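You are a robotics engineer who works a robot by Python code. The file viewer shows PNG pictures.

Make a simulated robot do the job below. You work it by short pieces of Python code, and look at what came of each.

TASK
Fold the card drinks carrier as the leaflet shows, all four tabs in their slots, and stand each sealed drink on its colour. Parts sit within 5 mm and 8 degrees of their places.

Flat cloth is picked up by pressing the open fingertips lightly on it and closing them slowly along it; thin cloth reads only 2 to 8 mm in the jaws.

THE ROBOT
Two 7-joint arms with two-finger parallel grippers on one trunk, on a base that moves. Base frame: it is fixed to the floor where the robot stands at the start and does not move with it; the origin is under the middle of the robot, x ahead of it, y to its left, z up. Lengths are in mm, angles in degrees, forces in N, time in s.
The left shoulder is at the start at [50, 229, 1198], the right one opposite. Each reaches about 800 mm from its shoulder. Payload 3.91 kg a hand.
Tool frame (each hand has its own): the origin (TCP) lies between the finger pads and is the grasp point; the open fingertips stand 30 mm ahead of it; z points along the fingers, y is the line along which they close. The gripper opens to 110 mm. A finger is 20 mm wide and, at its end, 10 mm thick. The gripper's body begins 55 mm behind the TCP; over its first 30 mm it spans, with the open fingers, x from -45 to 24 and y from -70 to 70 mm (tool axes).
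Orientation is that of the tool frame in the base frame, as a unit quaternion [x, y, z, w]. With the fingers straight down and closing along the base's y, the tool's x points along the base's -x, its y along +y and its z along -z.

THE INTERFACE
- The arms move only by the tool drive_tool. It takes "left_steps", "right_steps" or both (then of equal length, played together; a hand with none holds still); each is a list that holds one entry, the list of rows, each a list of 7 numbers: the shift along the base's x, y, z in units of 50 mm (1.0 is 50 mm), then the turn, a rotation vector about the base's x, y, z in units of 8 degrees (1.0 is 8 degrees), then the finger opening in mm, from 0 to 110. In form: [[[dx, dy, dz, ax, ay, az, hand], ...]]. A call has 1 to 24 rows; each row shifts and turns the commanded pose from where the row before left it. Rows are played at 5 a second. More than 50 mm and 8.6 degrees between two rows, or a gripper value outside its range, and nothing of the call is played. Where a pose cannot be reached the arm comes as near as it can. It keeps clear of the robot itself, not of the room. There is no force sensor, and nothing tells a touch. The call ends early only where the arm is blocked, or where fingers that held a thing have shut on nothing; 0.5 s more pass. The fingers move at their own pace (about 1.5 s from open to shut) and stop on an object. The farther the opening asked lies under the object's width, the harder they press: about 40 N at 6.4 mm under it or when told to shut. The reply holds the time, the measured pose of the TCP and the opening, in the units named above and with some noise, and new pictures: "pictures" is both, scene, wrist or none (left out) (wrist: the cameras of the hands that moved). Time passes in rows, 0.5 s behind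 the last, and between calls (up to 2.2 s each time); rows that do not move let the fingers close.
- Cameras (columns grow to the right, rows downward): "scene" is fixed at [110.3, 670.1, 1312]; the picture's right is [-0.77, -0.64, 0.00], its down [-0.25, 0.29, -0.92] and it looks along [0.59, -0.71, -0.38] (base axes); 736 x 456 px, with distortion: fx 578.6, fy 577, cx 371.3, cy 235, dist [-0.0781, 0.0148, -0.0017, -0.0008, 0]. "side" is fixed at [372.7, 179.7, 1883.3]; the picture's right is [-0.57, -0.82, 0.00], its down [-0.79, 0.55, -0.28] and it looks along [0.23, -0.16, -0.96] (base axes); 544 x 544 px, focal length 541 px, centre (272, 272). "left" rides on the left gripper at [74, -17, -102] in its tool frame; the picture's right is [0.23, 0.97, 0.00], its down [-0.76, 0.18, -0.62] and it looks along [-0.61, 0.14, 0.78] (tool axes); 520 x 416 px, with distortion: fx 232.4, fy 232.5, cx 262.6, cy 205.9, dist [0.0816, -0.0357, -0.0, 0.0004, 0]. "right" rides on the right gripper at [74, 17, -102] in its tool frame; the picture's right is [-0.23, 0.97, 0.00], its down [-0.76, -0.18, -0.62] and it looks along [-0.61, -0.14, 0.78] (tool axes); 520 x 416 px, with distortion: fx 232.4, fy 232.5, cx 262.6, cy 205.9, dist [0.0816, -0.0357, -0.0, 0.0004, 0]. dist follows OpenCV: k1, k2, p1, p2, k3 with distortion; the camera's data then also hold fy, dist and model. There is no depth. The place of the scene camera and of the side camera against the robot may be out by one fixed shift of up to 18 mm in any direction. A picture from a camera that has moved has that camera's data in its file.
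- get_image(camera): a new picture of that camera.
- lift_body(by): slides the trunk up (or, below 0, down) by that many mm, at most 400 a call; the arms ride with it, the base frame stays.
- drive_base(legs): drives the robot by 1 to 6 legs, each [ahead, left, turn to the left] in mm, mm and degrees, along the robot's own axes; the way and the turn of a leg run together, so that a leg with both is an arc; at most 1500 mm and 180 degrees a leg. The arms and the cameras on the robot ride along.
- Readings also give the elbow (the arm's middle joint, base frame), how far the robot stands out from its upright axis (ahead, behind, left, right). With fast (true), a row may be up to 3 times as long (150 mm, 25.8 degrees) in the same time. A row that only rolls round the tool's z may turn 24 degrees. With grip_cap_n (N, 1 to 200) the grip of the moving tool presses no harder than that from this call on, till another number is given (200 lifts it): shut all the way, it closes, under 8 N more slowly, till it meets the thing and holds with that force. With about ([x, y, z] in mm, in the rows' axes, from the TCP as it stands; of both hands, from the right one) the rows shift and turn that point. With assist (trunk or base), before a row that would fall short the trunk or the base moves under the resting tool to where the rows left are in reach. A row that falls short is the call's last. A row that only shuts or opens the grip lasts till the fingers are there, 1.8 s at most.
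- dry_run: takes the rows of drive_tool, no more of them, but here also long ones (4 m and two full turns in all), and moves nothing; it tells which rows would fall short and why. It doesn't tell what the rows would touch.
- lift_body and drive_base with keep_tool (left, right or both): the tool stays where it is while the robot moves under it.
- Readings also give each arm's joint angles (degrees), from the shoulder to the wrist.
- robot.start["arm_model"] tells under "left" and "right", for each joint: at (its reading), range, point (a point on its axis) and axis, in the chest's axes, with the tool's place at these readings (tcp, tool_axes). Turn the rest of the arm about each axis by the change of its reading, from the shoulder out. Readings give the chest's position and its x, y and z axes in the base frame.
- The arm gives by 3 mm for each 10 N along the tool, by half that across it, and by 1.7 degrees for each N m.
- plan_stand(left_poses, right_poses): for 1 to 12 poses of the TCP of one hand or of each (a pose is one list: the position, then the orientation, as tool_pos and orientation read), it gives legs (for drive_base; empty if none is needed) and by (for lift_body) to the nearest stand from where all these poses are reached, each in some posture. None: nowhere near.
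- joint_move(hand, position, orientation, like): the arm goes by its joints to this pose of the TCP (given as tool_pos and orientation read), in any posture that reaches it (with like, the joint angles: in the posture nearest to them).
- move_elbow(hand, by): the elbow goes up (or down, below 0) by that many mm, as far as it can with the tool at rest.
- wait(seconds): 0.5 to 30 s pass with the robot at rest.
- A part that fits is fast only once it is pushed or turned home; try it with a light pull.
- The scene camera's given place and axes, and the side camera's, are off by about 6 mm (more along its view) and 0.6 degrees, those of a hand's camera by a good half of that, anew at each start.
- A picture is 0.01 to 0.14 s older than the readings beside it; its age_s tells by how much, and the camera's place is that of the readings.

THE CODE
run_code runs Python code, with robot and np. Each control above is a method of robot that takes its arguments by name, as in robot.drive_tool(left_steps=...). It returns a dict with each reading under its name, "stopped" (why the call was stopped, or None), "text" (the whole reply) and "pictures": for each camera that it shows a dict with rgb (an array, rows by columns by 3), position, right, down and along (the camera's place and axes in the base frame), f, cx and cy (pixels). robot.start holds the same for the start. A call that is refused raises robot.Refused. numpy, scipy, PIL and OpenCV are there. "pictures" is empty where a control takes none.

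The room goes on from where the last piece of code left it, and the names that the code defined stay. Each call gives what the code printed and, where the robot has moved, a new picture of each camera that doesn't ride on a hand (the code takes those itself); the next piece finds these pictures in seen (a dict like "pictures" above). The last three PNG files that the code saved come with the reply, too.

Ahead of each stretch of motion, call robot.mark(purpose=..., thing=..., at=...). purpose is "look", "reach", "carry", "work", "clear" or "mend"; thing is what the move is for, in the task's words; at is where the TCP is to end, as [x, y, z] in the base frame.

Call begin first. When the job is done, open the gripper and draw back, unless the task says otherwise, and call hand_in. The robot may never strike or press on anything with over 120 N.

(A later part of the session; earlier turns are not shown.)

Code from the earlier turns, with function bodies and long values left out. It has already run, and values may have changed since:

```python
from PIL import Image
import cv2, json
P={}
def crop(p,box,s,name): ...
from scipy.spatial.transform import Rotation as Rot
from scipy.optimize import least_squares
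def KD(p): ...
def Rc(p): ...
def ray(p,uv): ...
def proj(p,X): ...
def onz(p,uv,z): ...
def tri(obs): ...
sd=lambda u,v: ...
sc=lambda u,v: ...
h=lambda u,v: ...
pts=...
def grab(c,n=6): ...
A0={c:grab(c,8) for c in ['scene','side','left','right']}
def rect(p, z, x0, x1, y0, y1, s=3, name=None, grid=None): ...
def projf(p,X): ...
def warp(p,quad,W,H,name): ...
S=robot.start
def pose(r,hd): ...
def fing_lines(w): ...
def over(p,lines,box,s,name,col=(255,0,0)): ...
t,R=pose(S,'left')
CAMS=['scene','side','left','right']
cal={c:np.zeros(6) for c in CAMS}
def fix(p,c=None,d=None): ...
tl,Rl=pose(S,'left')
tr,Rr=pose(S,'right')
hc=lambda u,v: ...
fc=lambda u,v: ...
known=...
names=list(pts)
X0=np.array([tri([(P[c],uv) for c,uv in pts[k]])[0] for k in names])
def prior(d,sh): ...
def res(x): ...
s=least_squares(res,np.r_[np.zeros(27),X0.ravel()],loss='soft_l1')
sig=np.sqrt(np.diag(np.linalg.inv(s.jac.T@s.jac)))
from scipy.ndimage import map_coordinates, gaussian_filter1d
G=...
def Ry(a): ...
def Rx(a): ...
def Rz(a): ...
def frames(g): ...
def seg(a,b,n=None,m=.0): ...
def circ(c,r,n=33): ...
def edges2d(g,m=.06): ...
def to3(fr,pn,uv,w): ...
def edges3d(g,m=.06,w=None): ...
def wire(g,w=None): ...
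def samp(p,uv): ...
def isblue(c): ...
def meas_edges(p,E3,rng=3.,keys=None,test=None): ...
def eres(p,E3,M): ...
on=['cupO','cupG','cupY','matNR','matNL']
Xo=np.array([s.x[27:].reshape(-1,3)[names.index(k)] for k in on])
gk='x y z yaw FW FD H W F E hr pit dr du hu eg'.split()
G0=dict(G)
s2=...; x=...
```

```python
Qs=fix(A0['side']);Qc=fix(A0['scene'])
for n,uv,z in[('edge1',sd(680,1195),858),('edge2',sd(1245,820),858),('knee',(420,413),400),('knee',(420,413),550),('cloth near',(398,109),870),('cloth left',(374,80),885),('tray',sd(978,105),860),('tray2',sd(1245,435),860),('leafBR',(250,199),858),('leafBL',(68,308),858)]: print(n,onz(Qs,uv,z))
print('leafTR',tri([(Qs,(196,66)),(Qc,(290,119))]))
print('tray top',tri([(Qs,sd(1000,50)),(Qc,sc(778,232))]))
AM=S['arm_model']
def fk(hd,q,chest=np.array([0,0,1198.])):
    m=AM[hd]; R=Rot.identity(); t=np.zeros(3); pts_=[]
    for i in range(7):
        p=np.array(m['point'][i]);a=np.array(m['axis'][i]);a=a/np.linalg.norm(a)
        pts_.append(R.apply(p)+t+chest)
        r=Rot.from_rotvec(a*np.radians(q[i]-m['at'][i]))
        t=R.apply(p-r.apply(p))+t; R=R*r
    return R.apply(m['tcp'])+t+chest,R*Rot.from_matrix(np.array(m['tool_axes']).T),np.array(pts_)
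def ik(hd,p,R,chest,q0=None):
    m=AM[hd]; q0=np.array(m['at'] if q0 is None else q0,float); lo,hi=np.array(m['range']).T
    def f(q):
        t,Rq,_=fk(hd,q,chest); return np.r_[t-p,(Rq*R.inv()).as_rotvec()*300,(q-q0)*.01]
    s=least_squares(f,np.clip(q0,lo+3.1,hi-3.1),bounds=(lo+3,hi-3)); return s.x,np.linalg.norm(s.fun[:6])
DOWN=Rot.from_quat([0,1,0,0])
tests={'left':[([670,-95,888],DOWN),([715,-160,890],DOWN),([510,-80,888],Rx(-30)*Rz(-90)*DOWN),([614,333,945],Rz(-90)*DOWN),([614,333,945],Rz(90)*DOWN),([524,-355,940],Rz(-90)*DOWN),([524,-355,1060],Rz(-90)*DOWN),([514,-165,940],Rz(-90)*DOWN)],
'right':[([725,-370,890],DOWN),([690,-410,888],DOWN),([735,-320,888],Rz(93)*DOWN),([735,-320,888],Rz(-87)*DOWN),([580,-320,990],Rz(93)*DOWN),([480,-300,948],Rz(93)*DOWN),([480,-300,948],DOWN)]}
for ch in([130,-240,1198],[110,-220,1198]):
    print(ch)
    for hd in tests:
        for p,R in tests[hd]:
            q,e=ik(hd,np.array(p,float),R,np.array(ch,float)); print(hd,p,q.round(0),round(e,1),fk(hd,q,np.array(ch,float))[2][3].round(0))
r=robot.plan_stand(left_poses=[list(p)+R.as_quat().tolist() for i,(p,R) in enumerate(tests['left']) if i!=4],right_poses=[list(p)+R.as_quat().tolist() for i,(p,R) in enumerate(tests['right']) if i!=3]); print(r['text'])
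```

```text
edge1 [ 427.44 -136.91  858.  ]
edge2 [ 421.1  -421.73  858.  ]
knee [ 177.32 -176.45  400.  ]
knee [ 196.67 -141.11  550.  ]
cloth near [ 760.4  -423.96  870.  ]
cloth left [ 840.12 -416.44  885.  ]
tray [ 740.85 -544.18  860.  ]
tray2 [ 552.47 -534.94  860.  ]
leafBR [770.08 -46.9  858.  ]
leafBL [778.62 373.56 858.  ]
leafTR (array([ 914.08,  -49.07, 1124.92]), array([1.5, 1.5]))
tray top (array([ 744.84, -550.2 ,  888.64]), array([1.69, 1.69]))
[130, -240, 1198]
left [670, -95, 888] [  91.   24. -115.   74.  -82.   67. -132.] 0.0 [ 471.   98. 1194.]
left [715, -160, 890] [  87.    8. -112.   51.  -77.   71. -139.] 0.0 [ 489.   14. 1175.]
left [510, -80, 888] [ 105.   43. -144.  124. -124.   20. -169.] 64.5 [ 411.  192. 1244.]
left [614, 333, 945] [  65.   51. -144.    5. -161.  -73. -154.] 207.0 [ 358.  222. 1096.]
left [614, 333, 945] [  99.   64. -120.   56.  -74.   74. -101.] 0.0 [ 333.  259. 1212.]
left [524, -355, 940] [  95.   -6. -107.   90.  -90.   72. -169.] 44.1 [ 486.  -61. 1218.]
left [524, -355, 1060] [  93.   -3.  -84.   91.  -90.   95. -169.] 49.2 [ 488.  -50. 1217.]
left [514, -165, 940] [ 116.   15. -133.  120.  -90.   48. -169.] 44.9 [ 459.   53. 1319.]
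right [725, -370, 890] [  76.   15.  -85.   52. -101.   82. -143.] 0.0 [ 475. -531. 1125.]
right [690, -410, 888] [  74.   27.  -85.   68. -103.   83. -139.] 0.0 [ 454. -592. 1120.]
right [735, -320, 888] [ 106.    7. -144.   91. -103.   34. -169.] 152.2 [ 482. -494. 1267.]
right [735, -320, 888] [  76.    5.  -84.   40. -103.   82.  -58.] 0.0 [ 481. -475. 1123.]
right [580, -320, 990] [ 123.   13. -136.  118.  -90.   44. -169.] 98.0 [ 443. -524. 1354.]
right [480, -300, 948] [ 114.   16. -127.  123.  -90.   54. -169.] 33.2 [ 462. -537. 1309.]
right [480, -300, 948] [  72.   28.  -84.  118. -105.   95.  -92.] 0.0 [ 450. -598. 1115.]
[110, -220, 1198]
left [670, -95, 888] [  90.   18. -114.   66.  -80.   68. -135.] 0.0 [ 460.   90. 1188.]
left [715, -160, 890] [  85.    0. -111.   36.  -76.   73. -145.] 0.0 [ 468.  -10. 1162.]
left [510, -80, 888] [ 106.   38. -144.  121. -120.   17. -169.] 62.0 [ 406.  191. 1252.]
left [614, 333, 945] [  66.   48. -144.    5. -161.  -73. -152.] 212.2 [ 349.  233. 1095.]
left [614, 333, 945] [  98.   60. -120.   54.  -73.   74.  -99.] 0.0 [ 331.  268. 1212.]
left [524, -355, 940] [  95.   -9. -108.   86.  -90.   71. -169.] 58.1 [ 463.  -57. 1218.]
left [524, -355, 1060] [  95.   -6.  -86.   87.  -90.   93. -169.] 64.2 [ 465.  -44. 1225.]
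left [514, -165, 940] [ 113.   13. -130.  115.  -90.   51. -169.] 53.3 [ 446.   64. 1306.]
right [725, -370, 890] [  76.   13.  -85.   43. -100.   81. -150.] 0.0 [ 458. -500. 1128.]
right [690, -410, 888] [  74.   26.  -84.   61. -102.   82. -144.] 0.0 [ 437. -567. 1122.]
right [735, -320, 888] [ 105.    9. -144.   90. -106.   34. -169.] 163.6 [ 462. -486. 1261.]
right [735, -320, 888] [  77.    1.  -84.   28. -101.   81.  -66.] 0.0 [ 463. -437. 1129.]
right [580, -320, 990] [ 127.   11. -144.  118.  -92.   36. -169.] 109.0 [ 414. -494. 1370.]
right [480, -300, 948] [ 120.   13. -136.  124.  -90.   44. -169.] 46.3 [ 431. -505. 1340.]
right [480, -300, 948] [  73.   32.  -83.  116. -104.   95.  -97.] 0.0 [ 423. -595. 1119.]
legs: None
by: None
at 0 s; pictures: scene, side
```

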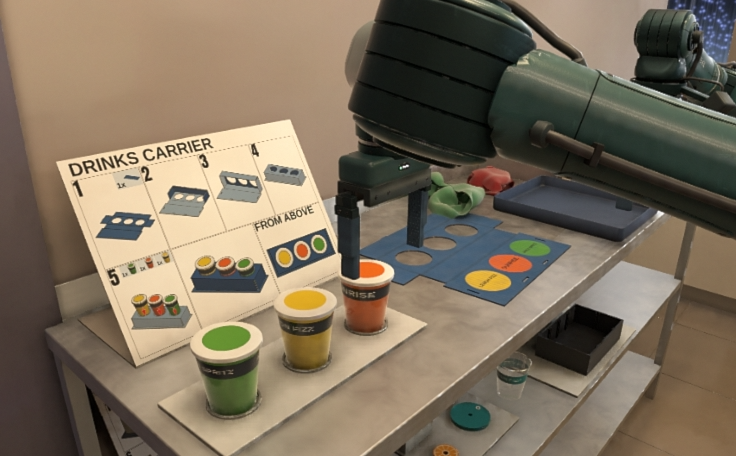

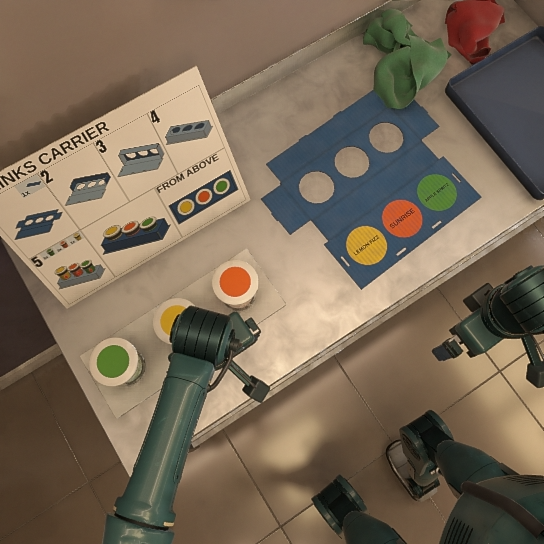

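```python
robot.mark(purpose='reach',thing='card drinks carrier',at=[448,-393,1108])
r=robot.drive_base(legs=[[130,-240,0]]); print(r['text']); last=r
A1={c:grab(c,5) for c in CAMS}
for hd in('left','right'):
    t,R=pose(r,hd); print(hd,R.inv().apply(A1[hd]['position']-t), pose(S,hd)[1].inv().apply(A0[hd]['position']-pose(S,hd)[0]))
over(fix(A1['left']),wire(G),(0,0,520,300),3,'a.png');over(fix(A1['right']),wire(G),(0,0,520,300),3,'b.png');
```

```text
clock: 3.0
left_tool_pos: [633.2, -60.3, 1073.1]
left_orientation: [0.0, 1.0, 0.0, 0.0]
left_grip_width: 110.1
left_joint angles: [111.5, 36.2, -109.4, 90.0, -72.7, 84.0, -130.1]
left_elbow: [425.5, 157.0, 1289.4]
right_tool_pos: [447.1, -394.2, 1108.1]
right_orientation: [0.0, 1.0, 0.0, 0.0]
right_grip_width: 110.1
right_joint angles: [87.3, 44.5, -64.7, 129.7, -76.1, 109.1, -92.9]
right_elbow: [414.2, -675.1, 1196.1]
trunk travel left (down, up): [-418.0, 85.0]
robot x, y, heading: [127.9, -238.4, -0.2]
stands out: [551.0, 295.0, 467.0, 502.0]
chest position: [128.9, -240.1, 1199.6]
chest axes: [[1.0, -0.0017, -0.0002], [0.0017, 1.0, 0.0003], [0.0002, -0.0003, 1.0]]
left [  75.8  -19.  -100.9] [  72.94  -18.45 -103.1 ]
right [  72.6   17.2 -102.6] [  72.7   17.  -102.4]
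at 3 s; pictures: scene, side, a.png, b.png
```

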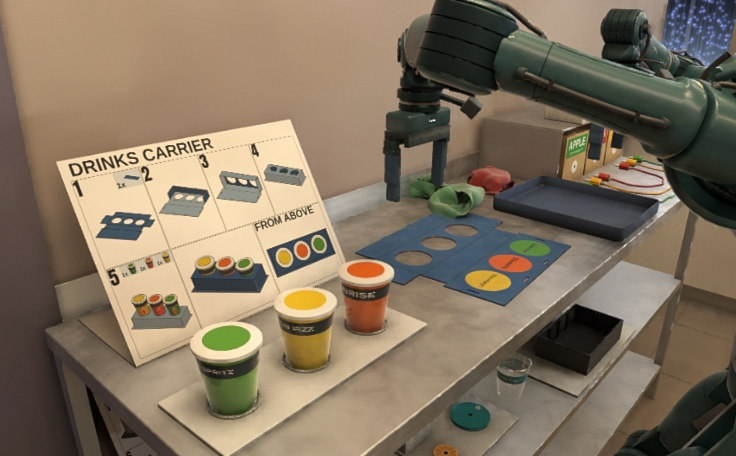

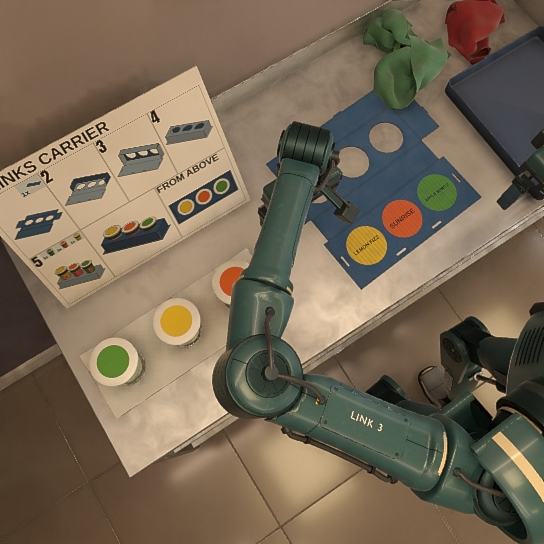

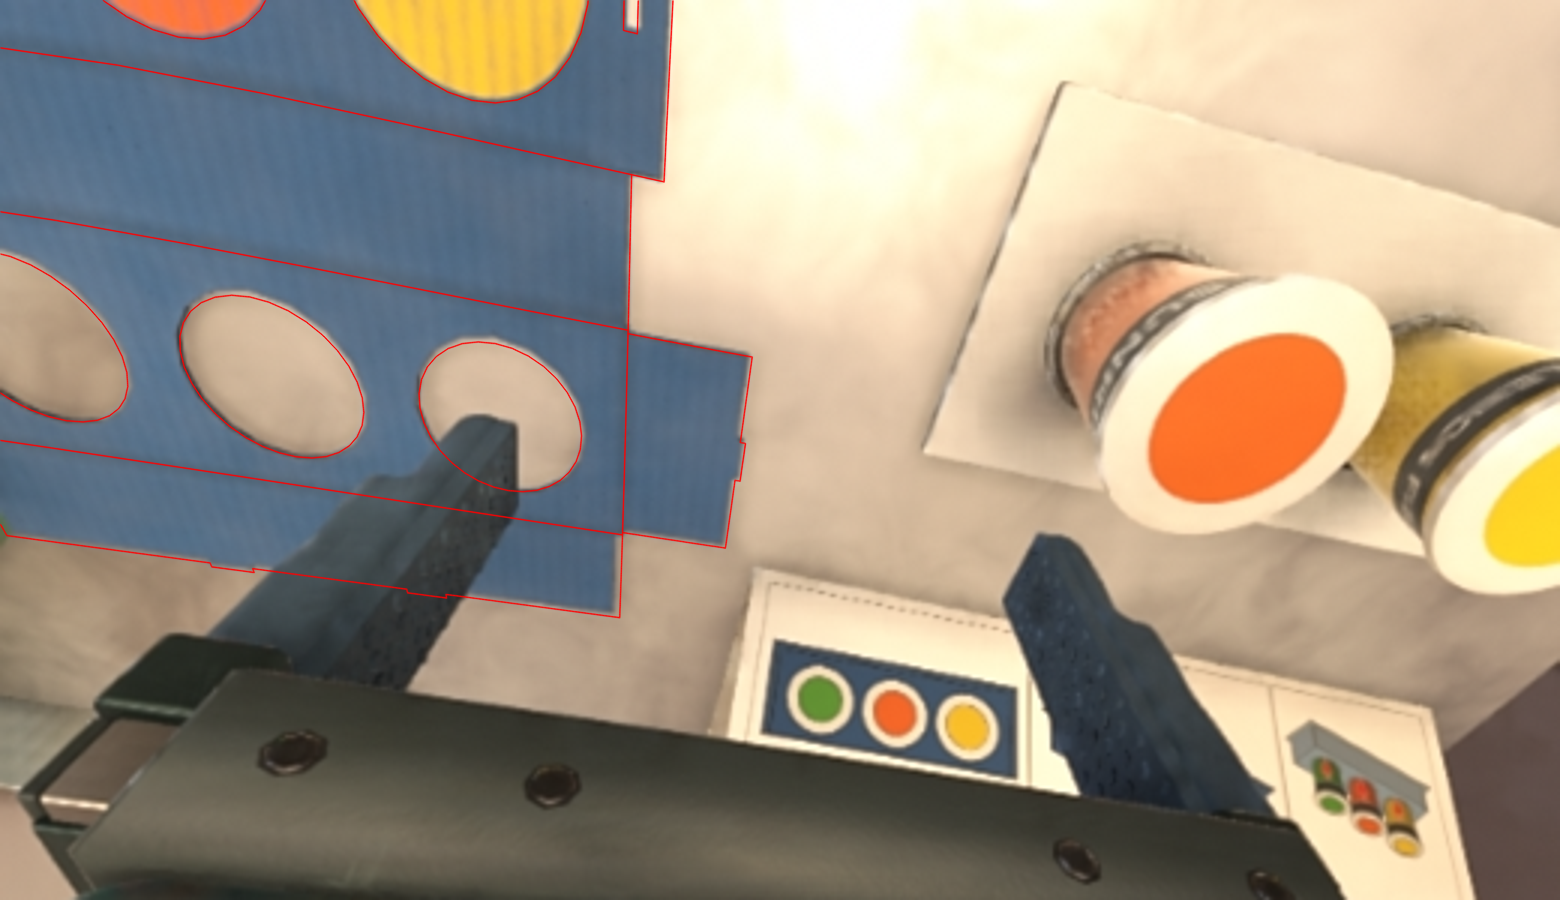

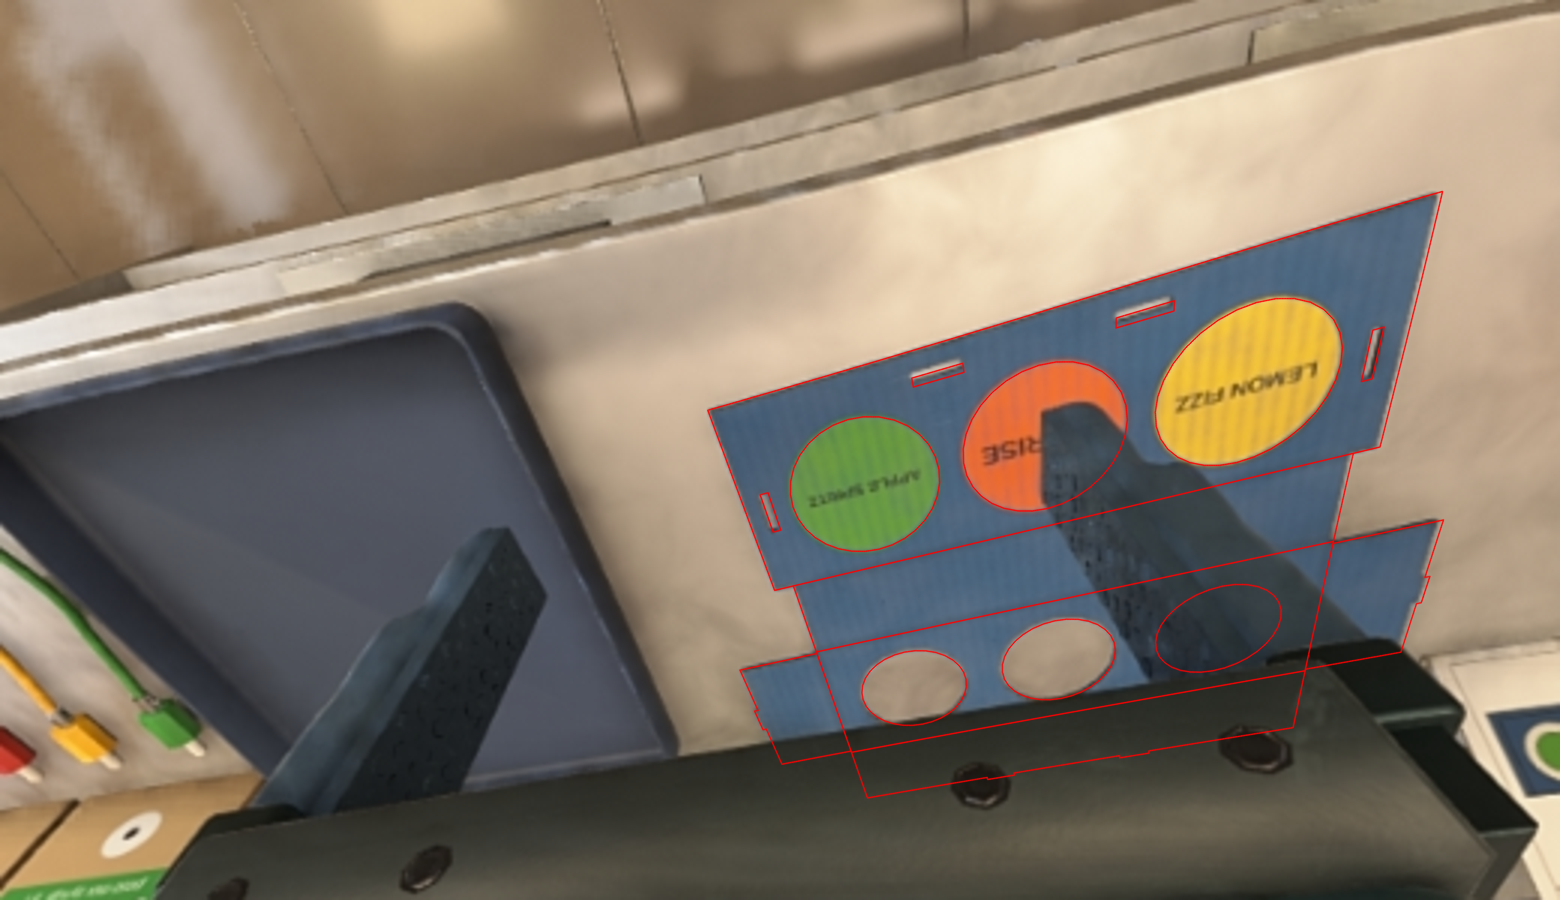

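```python
from scipy.spatial.transform import Slerp
cmd={'left':[np.array([632.5,-60.5,1072.4]),DOWN,110.],'right':[np.array([447.4,-394.,1108.1]),DOWN,110.]}
LOG=[]
def rows_of(hd,poses):
    p,R,w=cmd[hd]; rows=[]
    for p2,R2,w2 in poses:
        rows.append(((np.array(p2)-p)/50).tolist()+(np.degrees((R2*R.inv()).as_rotvec())/8).tolist()+[float(w2)]); p,R=np.array(p2),R2
    return rows
def pad(L,Rr):
    n=max(len(L or []),len(Rr or []))
    return [None if q is None else list(q)+[q[-1]]*(n-len(q)) for q in(L,Rr)],n
def play(L=None,R=None,dry=False,**kw):
    global last
    (L,R),n=pad(L,R)
    if dry:
        st=int(np.ceil(n/24)); ii=list(range(n-1,-1,-st))[::-1]
        r=robot.dry_run(**{hd+'_steps':[rows_of(hd,[q[i] for i in ii])] for hd,q in(('left',L),('right',R)) if q}); print('DRY',r['text']); return r
    for i in range(0,n,24):
        a={hd+'_steps':[rows_of(hd,q[i:i+24])] for hd,q in(('left',L),('right',R)) if q}
        r=robot.drive_tool(**a,**kw); last=r
        for hd,q in(('left',L),('right',R)):
            if q: e=q[i:i+24][-1]; cmd[hd]=[np.array(e[0],float),e[1],e[2]]
        LOG.append((r,{k:list(v) for k,v in cmd.items()}))
        if r['stopped']: print('STOPPED',r['text']); raise RuntimeError(r['stopped'])
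    rep(r); return r
def rep(r):
    for hd in('left','right'):
        t,Rm=pose(r,hd); q=np.array(r[hd+'_joint angles'])
        tf,Rf,_=fk(hd,q,np.array([129.8,-241.1,1198.2]))
        print(hd,'cmd',cmd[hd][0],'err',t-cmd[hd][0],'fk err',tf-cmd[hd][0],'rot',np.degrees((Rm*cmd[hd][1].inv()).as_rotvec()),'w',r[hd+'_grip_width'],'q',q)
    print('t',r['clock'],'chest',r['chest position'],r['trunk travel left (down, up)'])
def path(start,wps,v=36.,av=7.,n=None,rad=25.,wv=14.):
    # flowing path through waypoints with rounded corners and eased ends
    W_=[start]+[list(w) for w in wps]
    for i in range(1,len(W_)):
        W_[i]=W_[i]+[None]*(3-len(W_[i]))
        W_[i]=[np.array(W_[i-1][0] if W_[i][0] is None else W_[i][0],float),W_[i-1][1] if W_[i][1] is None else W_[i][1],W_[i-1][2] if W_[i][2] is None else W_[i][2]]
    d=[max(np.linalg.norm(b[0]-a[0]),np.degrees((b[1]*a[1].inv()).magnitude())*v/av,1e-3) for a,b in zip(W_,W_[1:])]
    s=np.r_[0,np.cumsum(d)]; Pp=np.array([w[0] for w in W_]); sl=Slerp(s,Rot.concatenate([w[1] for w in W_]))
    lin=lambda x:np.array([np.interp(x,s,Pp[:,k]) for k in range(3)])
    def pos(x):
        for i in range(1,len(s)-1):
            rr=min(rad,d[i-1]/2,d[i]/2)
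            if abs(x-s[i])<rr:
                t=(x-s[i]+rr)/(2*rr); return (1-t)**2*lin(s[i]-rr)+2*t*(1-t)*Pp[i]+t*t*lin(s[i]+rr)
        return lin(x)
    if n is None: n=int(np.ceil(s[-1]/v+1.8))
    sp=np.minimum(1,np.minimum((np.arange(n)+1)*.4,(n-np.arange(n))*.36-.05)); u=np.minimum(np.cumsum(sp)/sp.sum()*s[-1],s[-1])
    return [(pos(x),sl(x),float(np.interp(x,s,[w[2] for w in W_]))) for x in u]
def go(hd,*wps,**kw): return path(cmd[hd],wps,**kw)
def B(u,v,z,g=None):
    g=g or G; return np.array([g['x'],g['y'],0])+Rz(g['yaw']).apply([u,v,0])+[0,0,z]
def tcp_for(pt,R,loc): return np.array(pt)-R.apply(loc)
Gt=dict(G,x=G['x']-42,y=G['y']+17)
RD=Rz(G['yaw'])*DOWN
RLp=Rz(G['yaw'])*Rx(-3)*DOWN
pR=B(107.5,-95.2,860+30+16)
Rp=go('right',(pR+[-25,0,50],RD,85),(pR,))
Lp=go('left',(tcp_for(B(80,211,857+30,Gt),RLp,[0,55,30]),RLp,110),n=len(Rp))
print(RLp.apply([0,55,30]),RLp.apply([0,-55,30]))
play(Lp,Rp,dry=True)
robot.mark(purpose='reach',thing='card drinks carrier',at=pR.tolist())
play(Lp,Rp)
A2={c:grab(c,5) for c in CAMS}
over(fix(A2['left']),wire(G),(0,0,520,300),3,'a.png');over(fix(A2['right']),wire(G),(0,0,520,300),3,'b.png');
```

```text
[ -2.8   53.28 -32.84] [  2.96 -56.42 -27.08]
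DRY every row is in reach
left cmd [640.82 -98.13 919.84] err [-1.72  0.13  0.76] fk err [ 0.23 -0.77 -0.34] rot [ 0.13  0.08 -0.14] w 110.1 q [  95.1   29.6 -114.1   85.4  -81.7   66.5 -124.2]
right cmd [ 723.54 -366.19  906.  ] err [-0.64  0.29  0.5 ] fk err [-0.77  1.04  0.06] rot [-0.11 -0.    0.2 ] w 85.9 q [  77.4   15.5  -85.7   53.7 -100.5   83.6 -145. ]
t 5.8 chest [128.4, -240.6, 1198.3] [-418.0, 85.0]
at 6 s; pictures: scene, side, a.png, b.png
```

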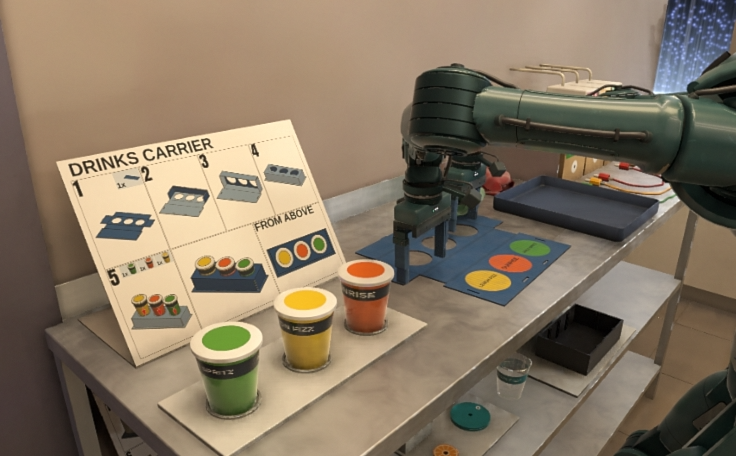

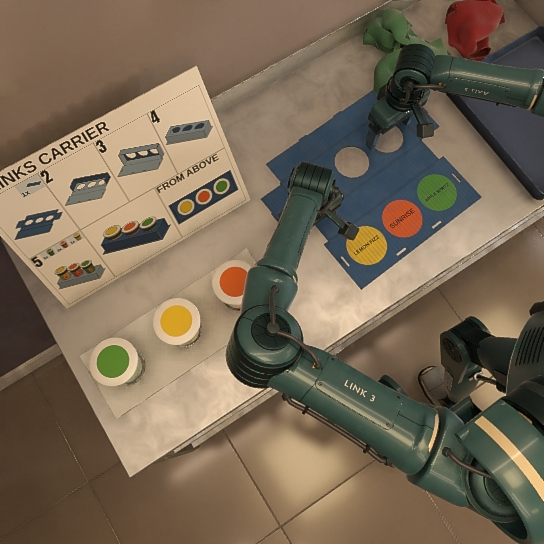

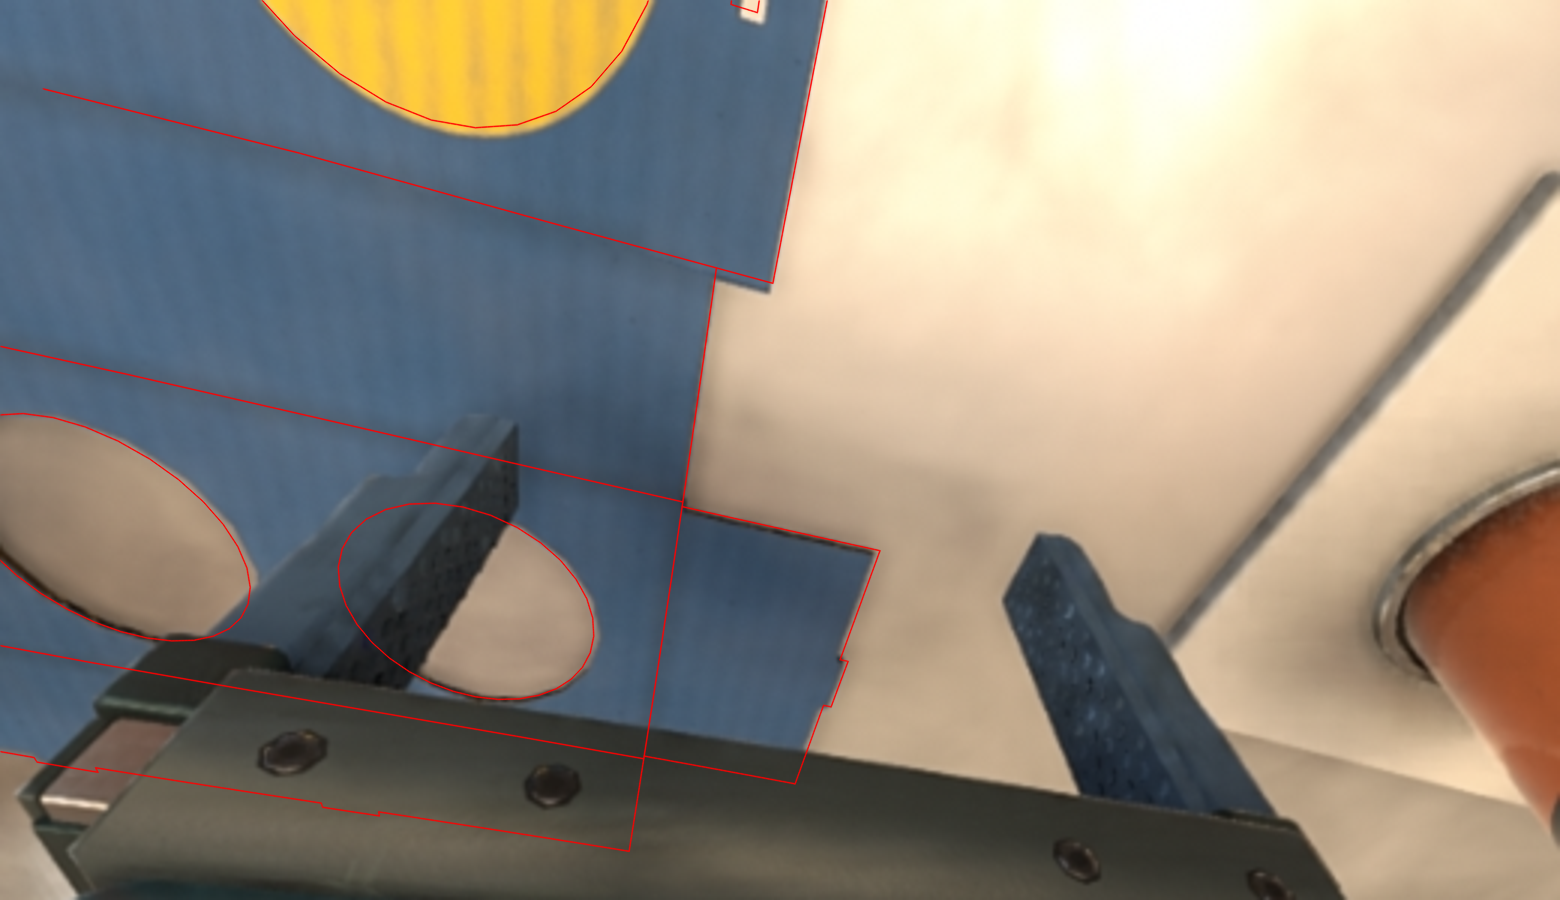

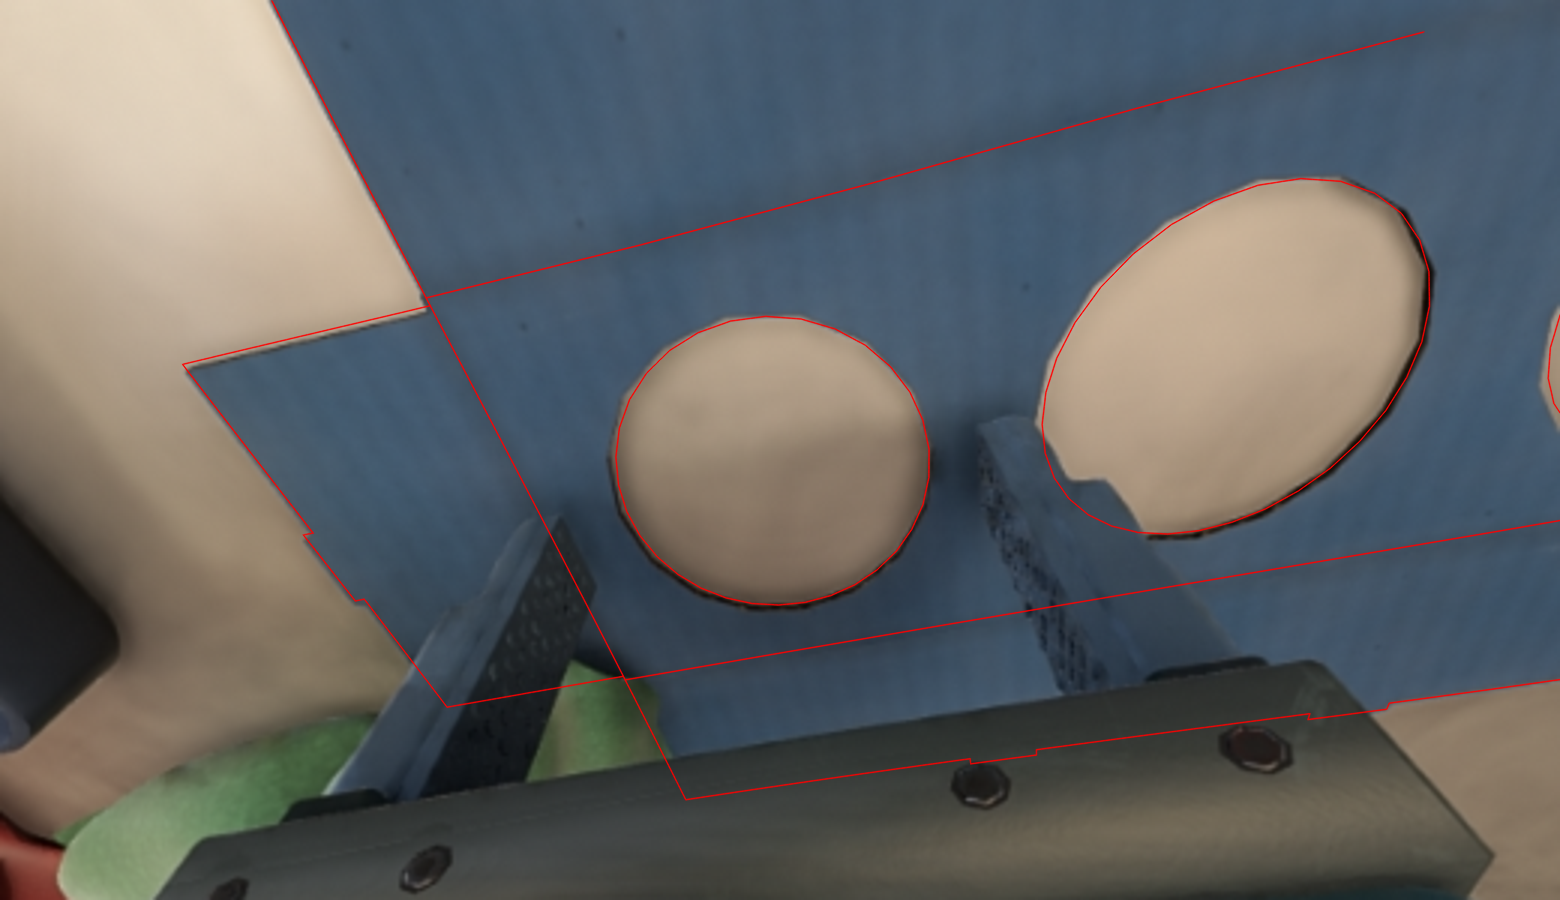

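```python
EXT={}
c0={'left':np.array([502.7,180.6,1072.2]),'right':np.array([317.6,-152.9,1107.9])}
c1={'left':np.array([632.5,-60.5,1072.4]),'right':np.array([447.4,-394.,1108.1])}
for hd in('left','right'):
    Ms=[Rot.from_matrix(R.inv().as_matrix()@Rc(A[hd]).T) for A,R in((A0,DOWN),(A1,DOWN),(A2,cmd[hd][1]))]
    EXT[hd]=(np.array([74,-17 if hd=='left' else 17,-102.]),Rot.concatenate(Ms).mean())
    print(hd,EXT[hd][1].as_matrix().T.round(4).tolist(),[np.degrees((m*EXT[hd][1].inv()).as_rotvec()) for m in Ms])
def attool(p,t,R,w=None):
    hd=p['cam']; q={k:v for k,v in p.items() if k!='base'}
    q.setdefault('rep_pos',p['position'])
    q['position']=t+R.apply(EXT[hd][0]); q['right'],q['down'],q['along']=(R*EXT[hd][1]).as_matrix().T; q['tool']=(np.array(t),R,w); return q
for hd in('left','right'):
    A0[hd]=attool(A0[hd],c0[hd],DOWN,110);A1[hd]=attool(A1[hd],c1[hd],DOWN,110);A2[hd]=attool(A2[hd],*cmd[hd])
def edgesN(g,m=.06):
    FW,FD,H,D,W,F,E,eg,fg=[g[k] for k in 'FW FD H D W F E eg fg'.split()]; tb=g['tb']; tw=g['tw']
    e={}
    def add(k,pn,uv,n): e[k]=(pn,uv,np.broadcast_to(np.array(n,float),uv.shape))
    add('fl_near','floor',seg([-FD,FW],[-FD,-FW],30,m/3),[-1,0])
    for s,n in((1,'L'),(-1,'R')):
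        add('fl_'+n,'floor',seg([-FD,s*FW],[0,s*FW],12,m),[0,s])
        add('fl_far'+n,'floor',seg([0,s*W],[0,s*FW],3,m*4),[1,0])
        add('wall_'+n,'wall',seg([0,s*W],[H,s*W],8,m*2),[0,s])
        add('front_'+n,'front',seg([0,s*(W-fg)],[F,s*(W-fg)],8,m*2),[0,s])
        add(n+'_near',n,seg([eg,0],[eg,s*E],10,m*2),[-1,0]); add(n+'_far',n,seg([D-eg,0],[D-eg,s*E],10,m*2),[1,0])
        add(n+'_tip1',n,seg([eg,s*E],[D/2-tw,s*E],7,m*2),[0,s]); add(n+'_tip2',n,seg([D/2+tw,s*E],[D-eg,s*E],7,m*2),[0,s])
        add(n+'_tab',n,seg([D/2-tw,s*(E+tb)],[D/2+tw,s*(E+tb)],4,m*4),[0,s])
        v=s*g['pit']/2
        add('front_tip'+n,'front',seg([F,s*(W-fg)],[F,v+s*tw],12,m),[1,0])
        add('front_tab'+n,'front',seg([F+tb,v-tw],[F+tb,v+tw],4,m*4),[1,0])
        for q in(1,-1):
            add(f'slotF{n}{q}','floor',seg([-g['su']+q*g['sw'],v-12],[-g['su']+q*g['sw'],v+12],4,m*3),[-q,0])
            add(f'slot{n}{q}','floor',seg([-g['du']-12,s*g['sv']+q*g['sw']],[-g['du']+12,s*g['sv']+q*g['sw']],4,m*3),[0,-q])
    add('front_tipM','front',seg([F,g['pit']/2-tw],[F,-g['pit']/2+tw],10,m),[1,0])
    for i in(-1,0,1):
        add(f'hole{i}','deck',circ([g['hu'],i*g['pit']],g['hr']),-circ([0,0],1))
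        add(f'disc{i}','floor',circ([-g['du'],i*g['pit']],g['dr']),-circ([0,0],1))
    return e
def sil(g,o,m=.06,e=None,fr=None,bias=0.):
    fr=fr or frames(g); e=e or edgesN(g,m); out={}; Ms={k:(a,R.as_matrix()) for k,(a,R) in fr.items()}
    for k,(pn,uv,n) in e.items():
        a,M=Ms[pn]; c=M.T@(o-a)
        if k.startswith('disc'): w=np.full(len(uv),g['t']/2)
        else: w=np.where(((c[:2]-uv)*n).sum(1)>0,-1,1)*np.sign(c[2])*g['t']/2
        out[k]=a+np.c_[uv+bias*n,w]@M.T
    return out
def wire(g,p=None):
    fr=frames(g); W,D=g['W'],g['D']; w=g['t']/2
    L=list(sil(g,p['position'] if p else np.array([600,-270,2000.]),0).values())
    return L+[to3(fr,'floor',[[0,W],[0,-W]],w),to3(fr,'deck',[[0,W],[0,-W],[D,-W],[D,W],[0,W]],w)]
def show(p,g,box=(0,0,520,300),s=3,name='a.png',extra=[]):
    q=p if 'base' in p else fix(p); return over(q,wire(g,q)+extra,box,s,name)
def fmask(p):
    # pixels hidden by the own gripper
    hh,ww=p['rgb'].shape[:2]; mk=np.zeros((hh,ww),np.uint8)
    if 'tool' not in p: return mk
    t,R,w=p['tool']; q=fix(p)
    for s in(1,-1):
        for th,z1 in((10,30),(17,0)):
            X=np.array([[x,s*(w/2+y),z] for x in(-11,11) for y in(0,th) for z in(-50,z1)],float)
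            cv2.fillConvexPoly(mk,cv2.convexHull(projf(q,t+R.apply(X)).astype(np.int32)),1)
    cv2.fillPoly(mk,[np.array([[0,262],[52,208],[78,221],[436,272],[520,380],[520,416],[0,416]] if p['cam']=='left' else [[0,370],[65,268],[420,217],[470,210],[520,270],[520,416],[0,416]])],1)
    return cv2.dilate(mk,np.ones((9,9),np.uint8))
def meas(q,g,rng=2.,keys=None,skip=(),test=None):
    E3=sil(g,q['position']); Eo=sil(g,q['position'],bias=.5); M=meas_edges(q,E3,rng,keys,test); mk=fmask(q); out={}
    for k,(i,pt,nn) in M.items():
        if any(k.startswith(z) for z in skip): continue
        ok=mk[np.clip(pt[:,1].astype(int),0,mk.shape[0]-1),np.clip(pt[:,0].astype(int),0,mk.shape[1]-1)]==0
        sg=np.sign(((projf(q,Eo[k][i])-projf(q,E3[k][i]))*nn).sum(1)); nn=nn*sg[:,None]
        if test is None: ok&=~isblue(samp(q,pt+nn*3))
        if ok.any(): out[k]=(i[ok],pt[ok],nn[ok])
    return out
def jig(q,d):
    # small shift/turn of the tool that carries the camera
    q=dict(q); t=q['tool'][0]; Rj=Rot.from_rotvec(np.radians(d[3:]))
    q['position']=t+d[:3]+Rj.apply(q['position']-t)
    for k in('right','down','along'): q[k]=Rj.apply(q[k])
    return q
G.update(fg=1.5,tb=2.5,tw=10.,sw=2.3,su=105.,sv=150.5,t=2.5,F=54.,D=104.5,hu=52.2,hr=36.5,z=860.,x=612.,H=55.)
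for hd,A in(('left',A0),('right',A0)): pass
known2=[(c,(X-(tl if c!='right' else tr))+c0['left' if c!='right' else 'right'],uv) for c,X,uv in known]
pics=[A0['scene'],A0['side'],A1['scene'],A0['left'],A0['right'],A1['left'],A1['right'],A2['left'],A2['right']]
gk='x y z yaw FW FD H W D E hr pit dr du eg fg tb t'.split(); ng=len(gk)
x=np.r_[np.concatenate([cal[c] for c in CAMS]),s2.x[24:27],[G[k] for k in gk],np.zeros(4),np.zeros(36),s2.x[-15:]]
G0=dict(G)
def unp(x):
    g=dict(G,**dict(zip(gk,x[27:27+ng]))); g['F']=g['E']; g['hu']=g['D']/2
    d=x[:24].reshape(4,6); bi=x[27+ng:31+ng]; J=x[31+ng:67+ng].reshape(6,6)
    Q=[fix(p,None,d[CAMS.index(p['cam'])]) for p in pics]; Q=Q[:3]+[jig(q,j) for q,j in zip(Q[3:],J)]
    return g,d,bi,J,Q,x[67+ng:].reshape(-1,3)
import time; t0=time.time()
for it in range(2):
    g,d,bi,J,Q,X=unp(x); M=[meas(q,g,2.5 if it==0 else 1.5,skip=('slot',)) for q in Q]
    def res3(x):
        g,d,bi,J,Q,X=unp(x); e=edgesN(g); fr=frames(g); Q0=dict(scene=Q[0],side=Q[1],left=Q[3],right=Q[4])
        r=[prior(d,x[24:27]),[(g[k]-G0[k])/(5 if k!='t' else .7) for k in gk],(J/np.array([.5,.5,.4,.1,.1,.1])).ravel(),bi/.3]
        Qk={c:fix(A0[c],None,d[i]) for i,c in enumerate(CAMS)}
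        for c,Xk,uv in known2: r.append((projf(Qk[c],Xk)[0]-uv)/.6)
        for k,Xk in zip(on,X):
            for c,uv in pts[k]: r.append((projf(Q0[c],Xk)[0]-uv)/.6)
        r.append((X[:3,2]-X[:3,2].mean())/.3); r.append([(X[3,2]-X[4,2])/.3])
        for q,m in zip(Q,M): r.append((eres(q,sil(g,q['position'],e={k:e[k] for k in m},fr=fr),m)+bi[CAMS.index(q['cam'])])/.4)
        return np.concatenate(r)
    s3=least_squares(res3,x,loss='soft_l1',max_nfev=12,x_scale='jac'); x=s3.x
    print(s3.cost,[sum(len(v[0]) for v in m.values()) for m in M],time.time()-t0)
g,d,bi,J,Q,X=unp(x); sig=np.sqrt(np.diag(np.linalg.inv(s3.jac.T@s3.jac)))
print(d,bi,J,X,{k:(round(g[k],2),round(sg,2)) for k,sg in zip(gk,sig[27:])})
print([np.std(eres(q,sil(g,q['position']),m)).round(2) for q,m in zip(Q,M)])
show(Q[7],g,name='a.png');show(Q[8],g,name='b.png');show(Q[6],g,(220,50,500,260),5.5,name='c.png');
```

```text
left [[0.2256, 0.9742, -0.0004], [-0.7623, 0.1763, -0.6227], [-0.6066, 0.1408, 0.7825]] [array([ 0.09, -0.01, -0.12]), array([ 0.04, -0.06, -0.07]), array([-0.13,  0.07,  0.19])]
right [[-0.2271, 0.9739, 0.0004], [-0.7609, -0.1771, -0.6243], [-0.6079, -0.1421, 0.7812]] [array([-0.08, -0.01,  0.07]), array([0.04, 0.06, 0.1 ]), array([ 0.04, -0.05, -0.18])]
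270.3791215522135 [299, 364, 321, 49, 90, 176, 220, 72, 83] 4.483768701553345
157.10875505001118 [311, 380, 333, 52, 96, 177, 221, 69, 70] 7.427218675613403
[[ -1.78 -13.49   0.57   0.52   0.    -0.67]
 [  6.1   -8.14  -6.78  -0.19  -0.01  -0.48]
 [  0.98  -1.51  -1.1    0.18  -0.05   0.03]
 [  3.15  -0.42   2.87   0.26   0.2    0.03]] [-0.01 -0.12 -0.09 -0.06] [[ 0.34 -0.25  0.16 -0.06  0.01  0.05]
 [ 0.44 -0.22  0.08 -0.02 -0.07 -0.02]
 [-0.26  0.05  0.3  -0.    0.01  0.03]
 [ 0.16 -0.26  0.28  0.06  0.03 -0.08]
 [-0.82 -0.2  -0.28  0.03  0.01 -0.14]
 [-0.28  0.92 -0.29 -0.01  0.07  0.22]] [[613.71  83.36 958.52]
 [615.89 333.03 958.47]
 [613.72 207.15 958.51]
 [544.48  20.   867.34]
 [544.53 394.49 867.36]] {'x': (np.float64(612.84), np.float64(0.44)), 'y': (np.float64(-276.52), np.float64(0.39)), 'z': (np.float64(860.96), np.float64(0.4)), 'yaw': (np.float64(3.03), np.float64(0.06)), 'FW': (np.float64(162.13), np.float64(0.21)), 'FD': (np.float64(118.11), np.float64(0.23)), 'H': (np.float64(53.8), np.float64(0.26)), 'W': (np.float64(150.14), np.float64(0.2)), 'D': (np.float64(105.65), np.float64(0.41)), 'E': (np.float64(53.36), np.float64(0.12)), 'hr': (np.float64(36.27), np.float64(0.08)), 'pit': (np.float64(95.06), np.float64(0.12)), 'dr': (np.float64(40.85), np.float64(0.09)), 'du': (np.float64(53.7), np.float64(0.15)), 'eg': (np.float64(3.23), np.float64(0.2)), 'fg': (np.float64(2.74), np.float64(0.22)), 'tb': (np.float64(2.8), np.float64(0.12)), 't': (np.float64(3.12), np.float64(0.14))}
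[np.float64(0.22), np.float64(0.12), np.float64(0.22), np.float64(0.14), np.float64(0.09), np.float64(0.17), np.float64(0.11), np.float64(0.19), np.float64(0.38)]
at 6 s; pictures: a.png, b.png, c.png
```

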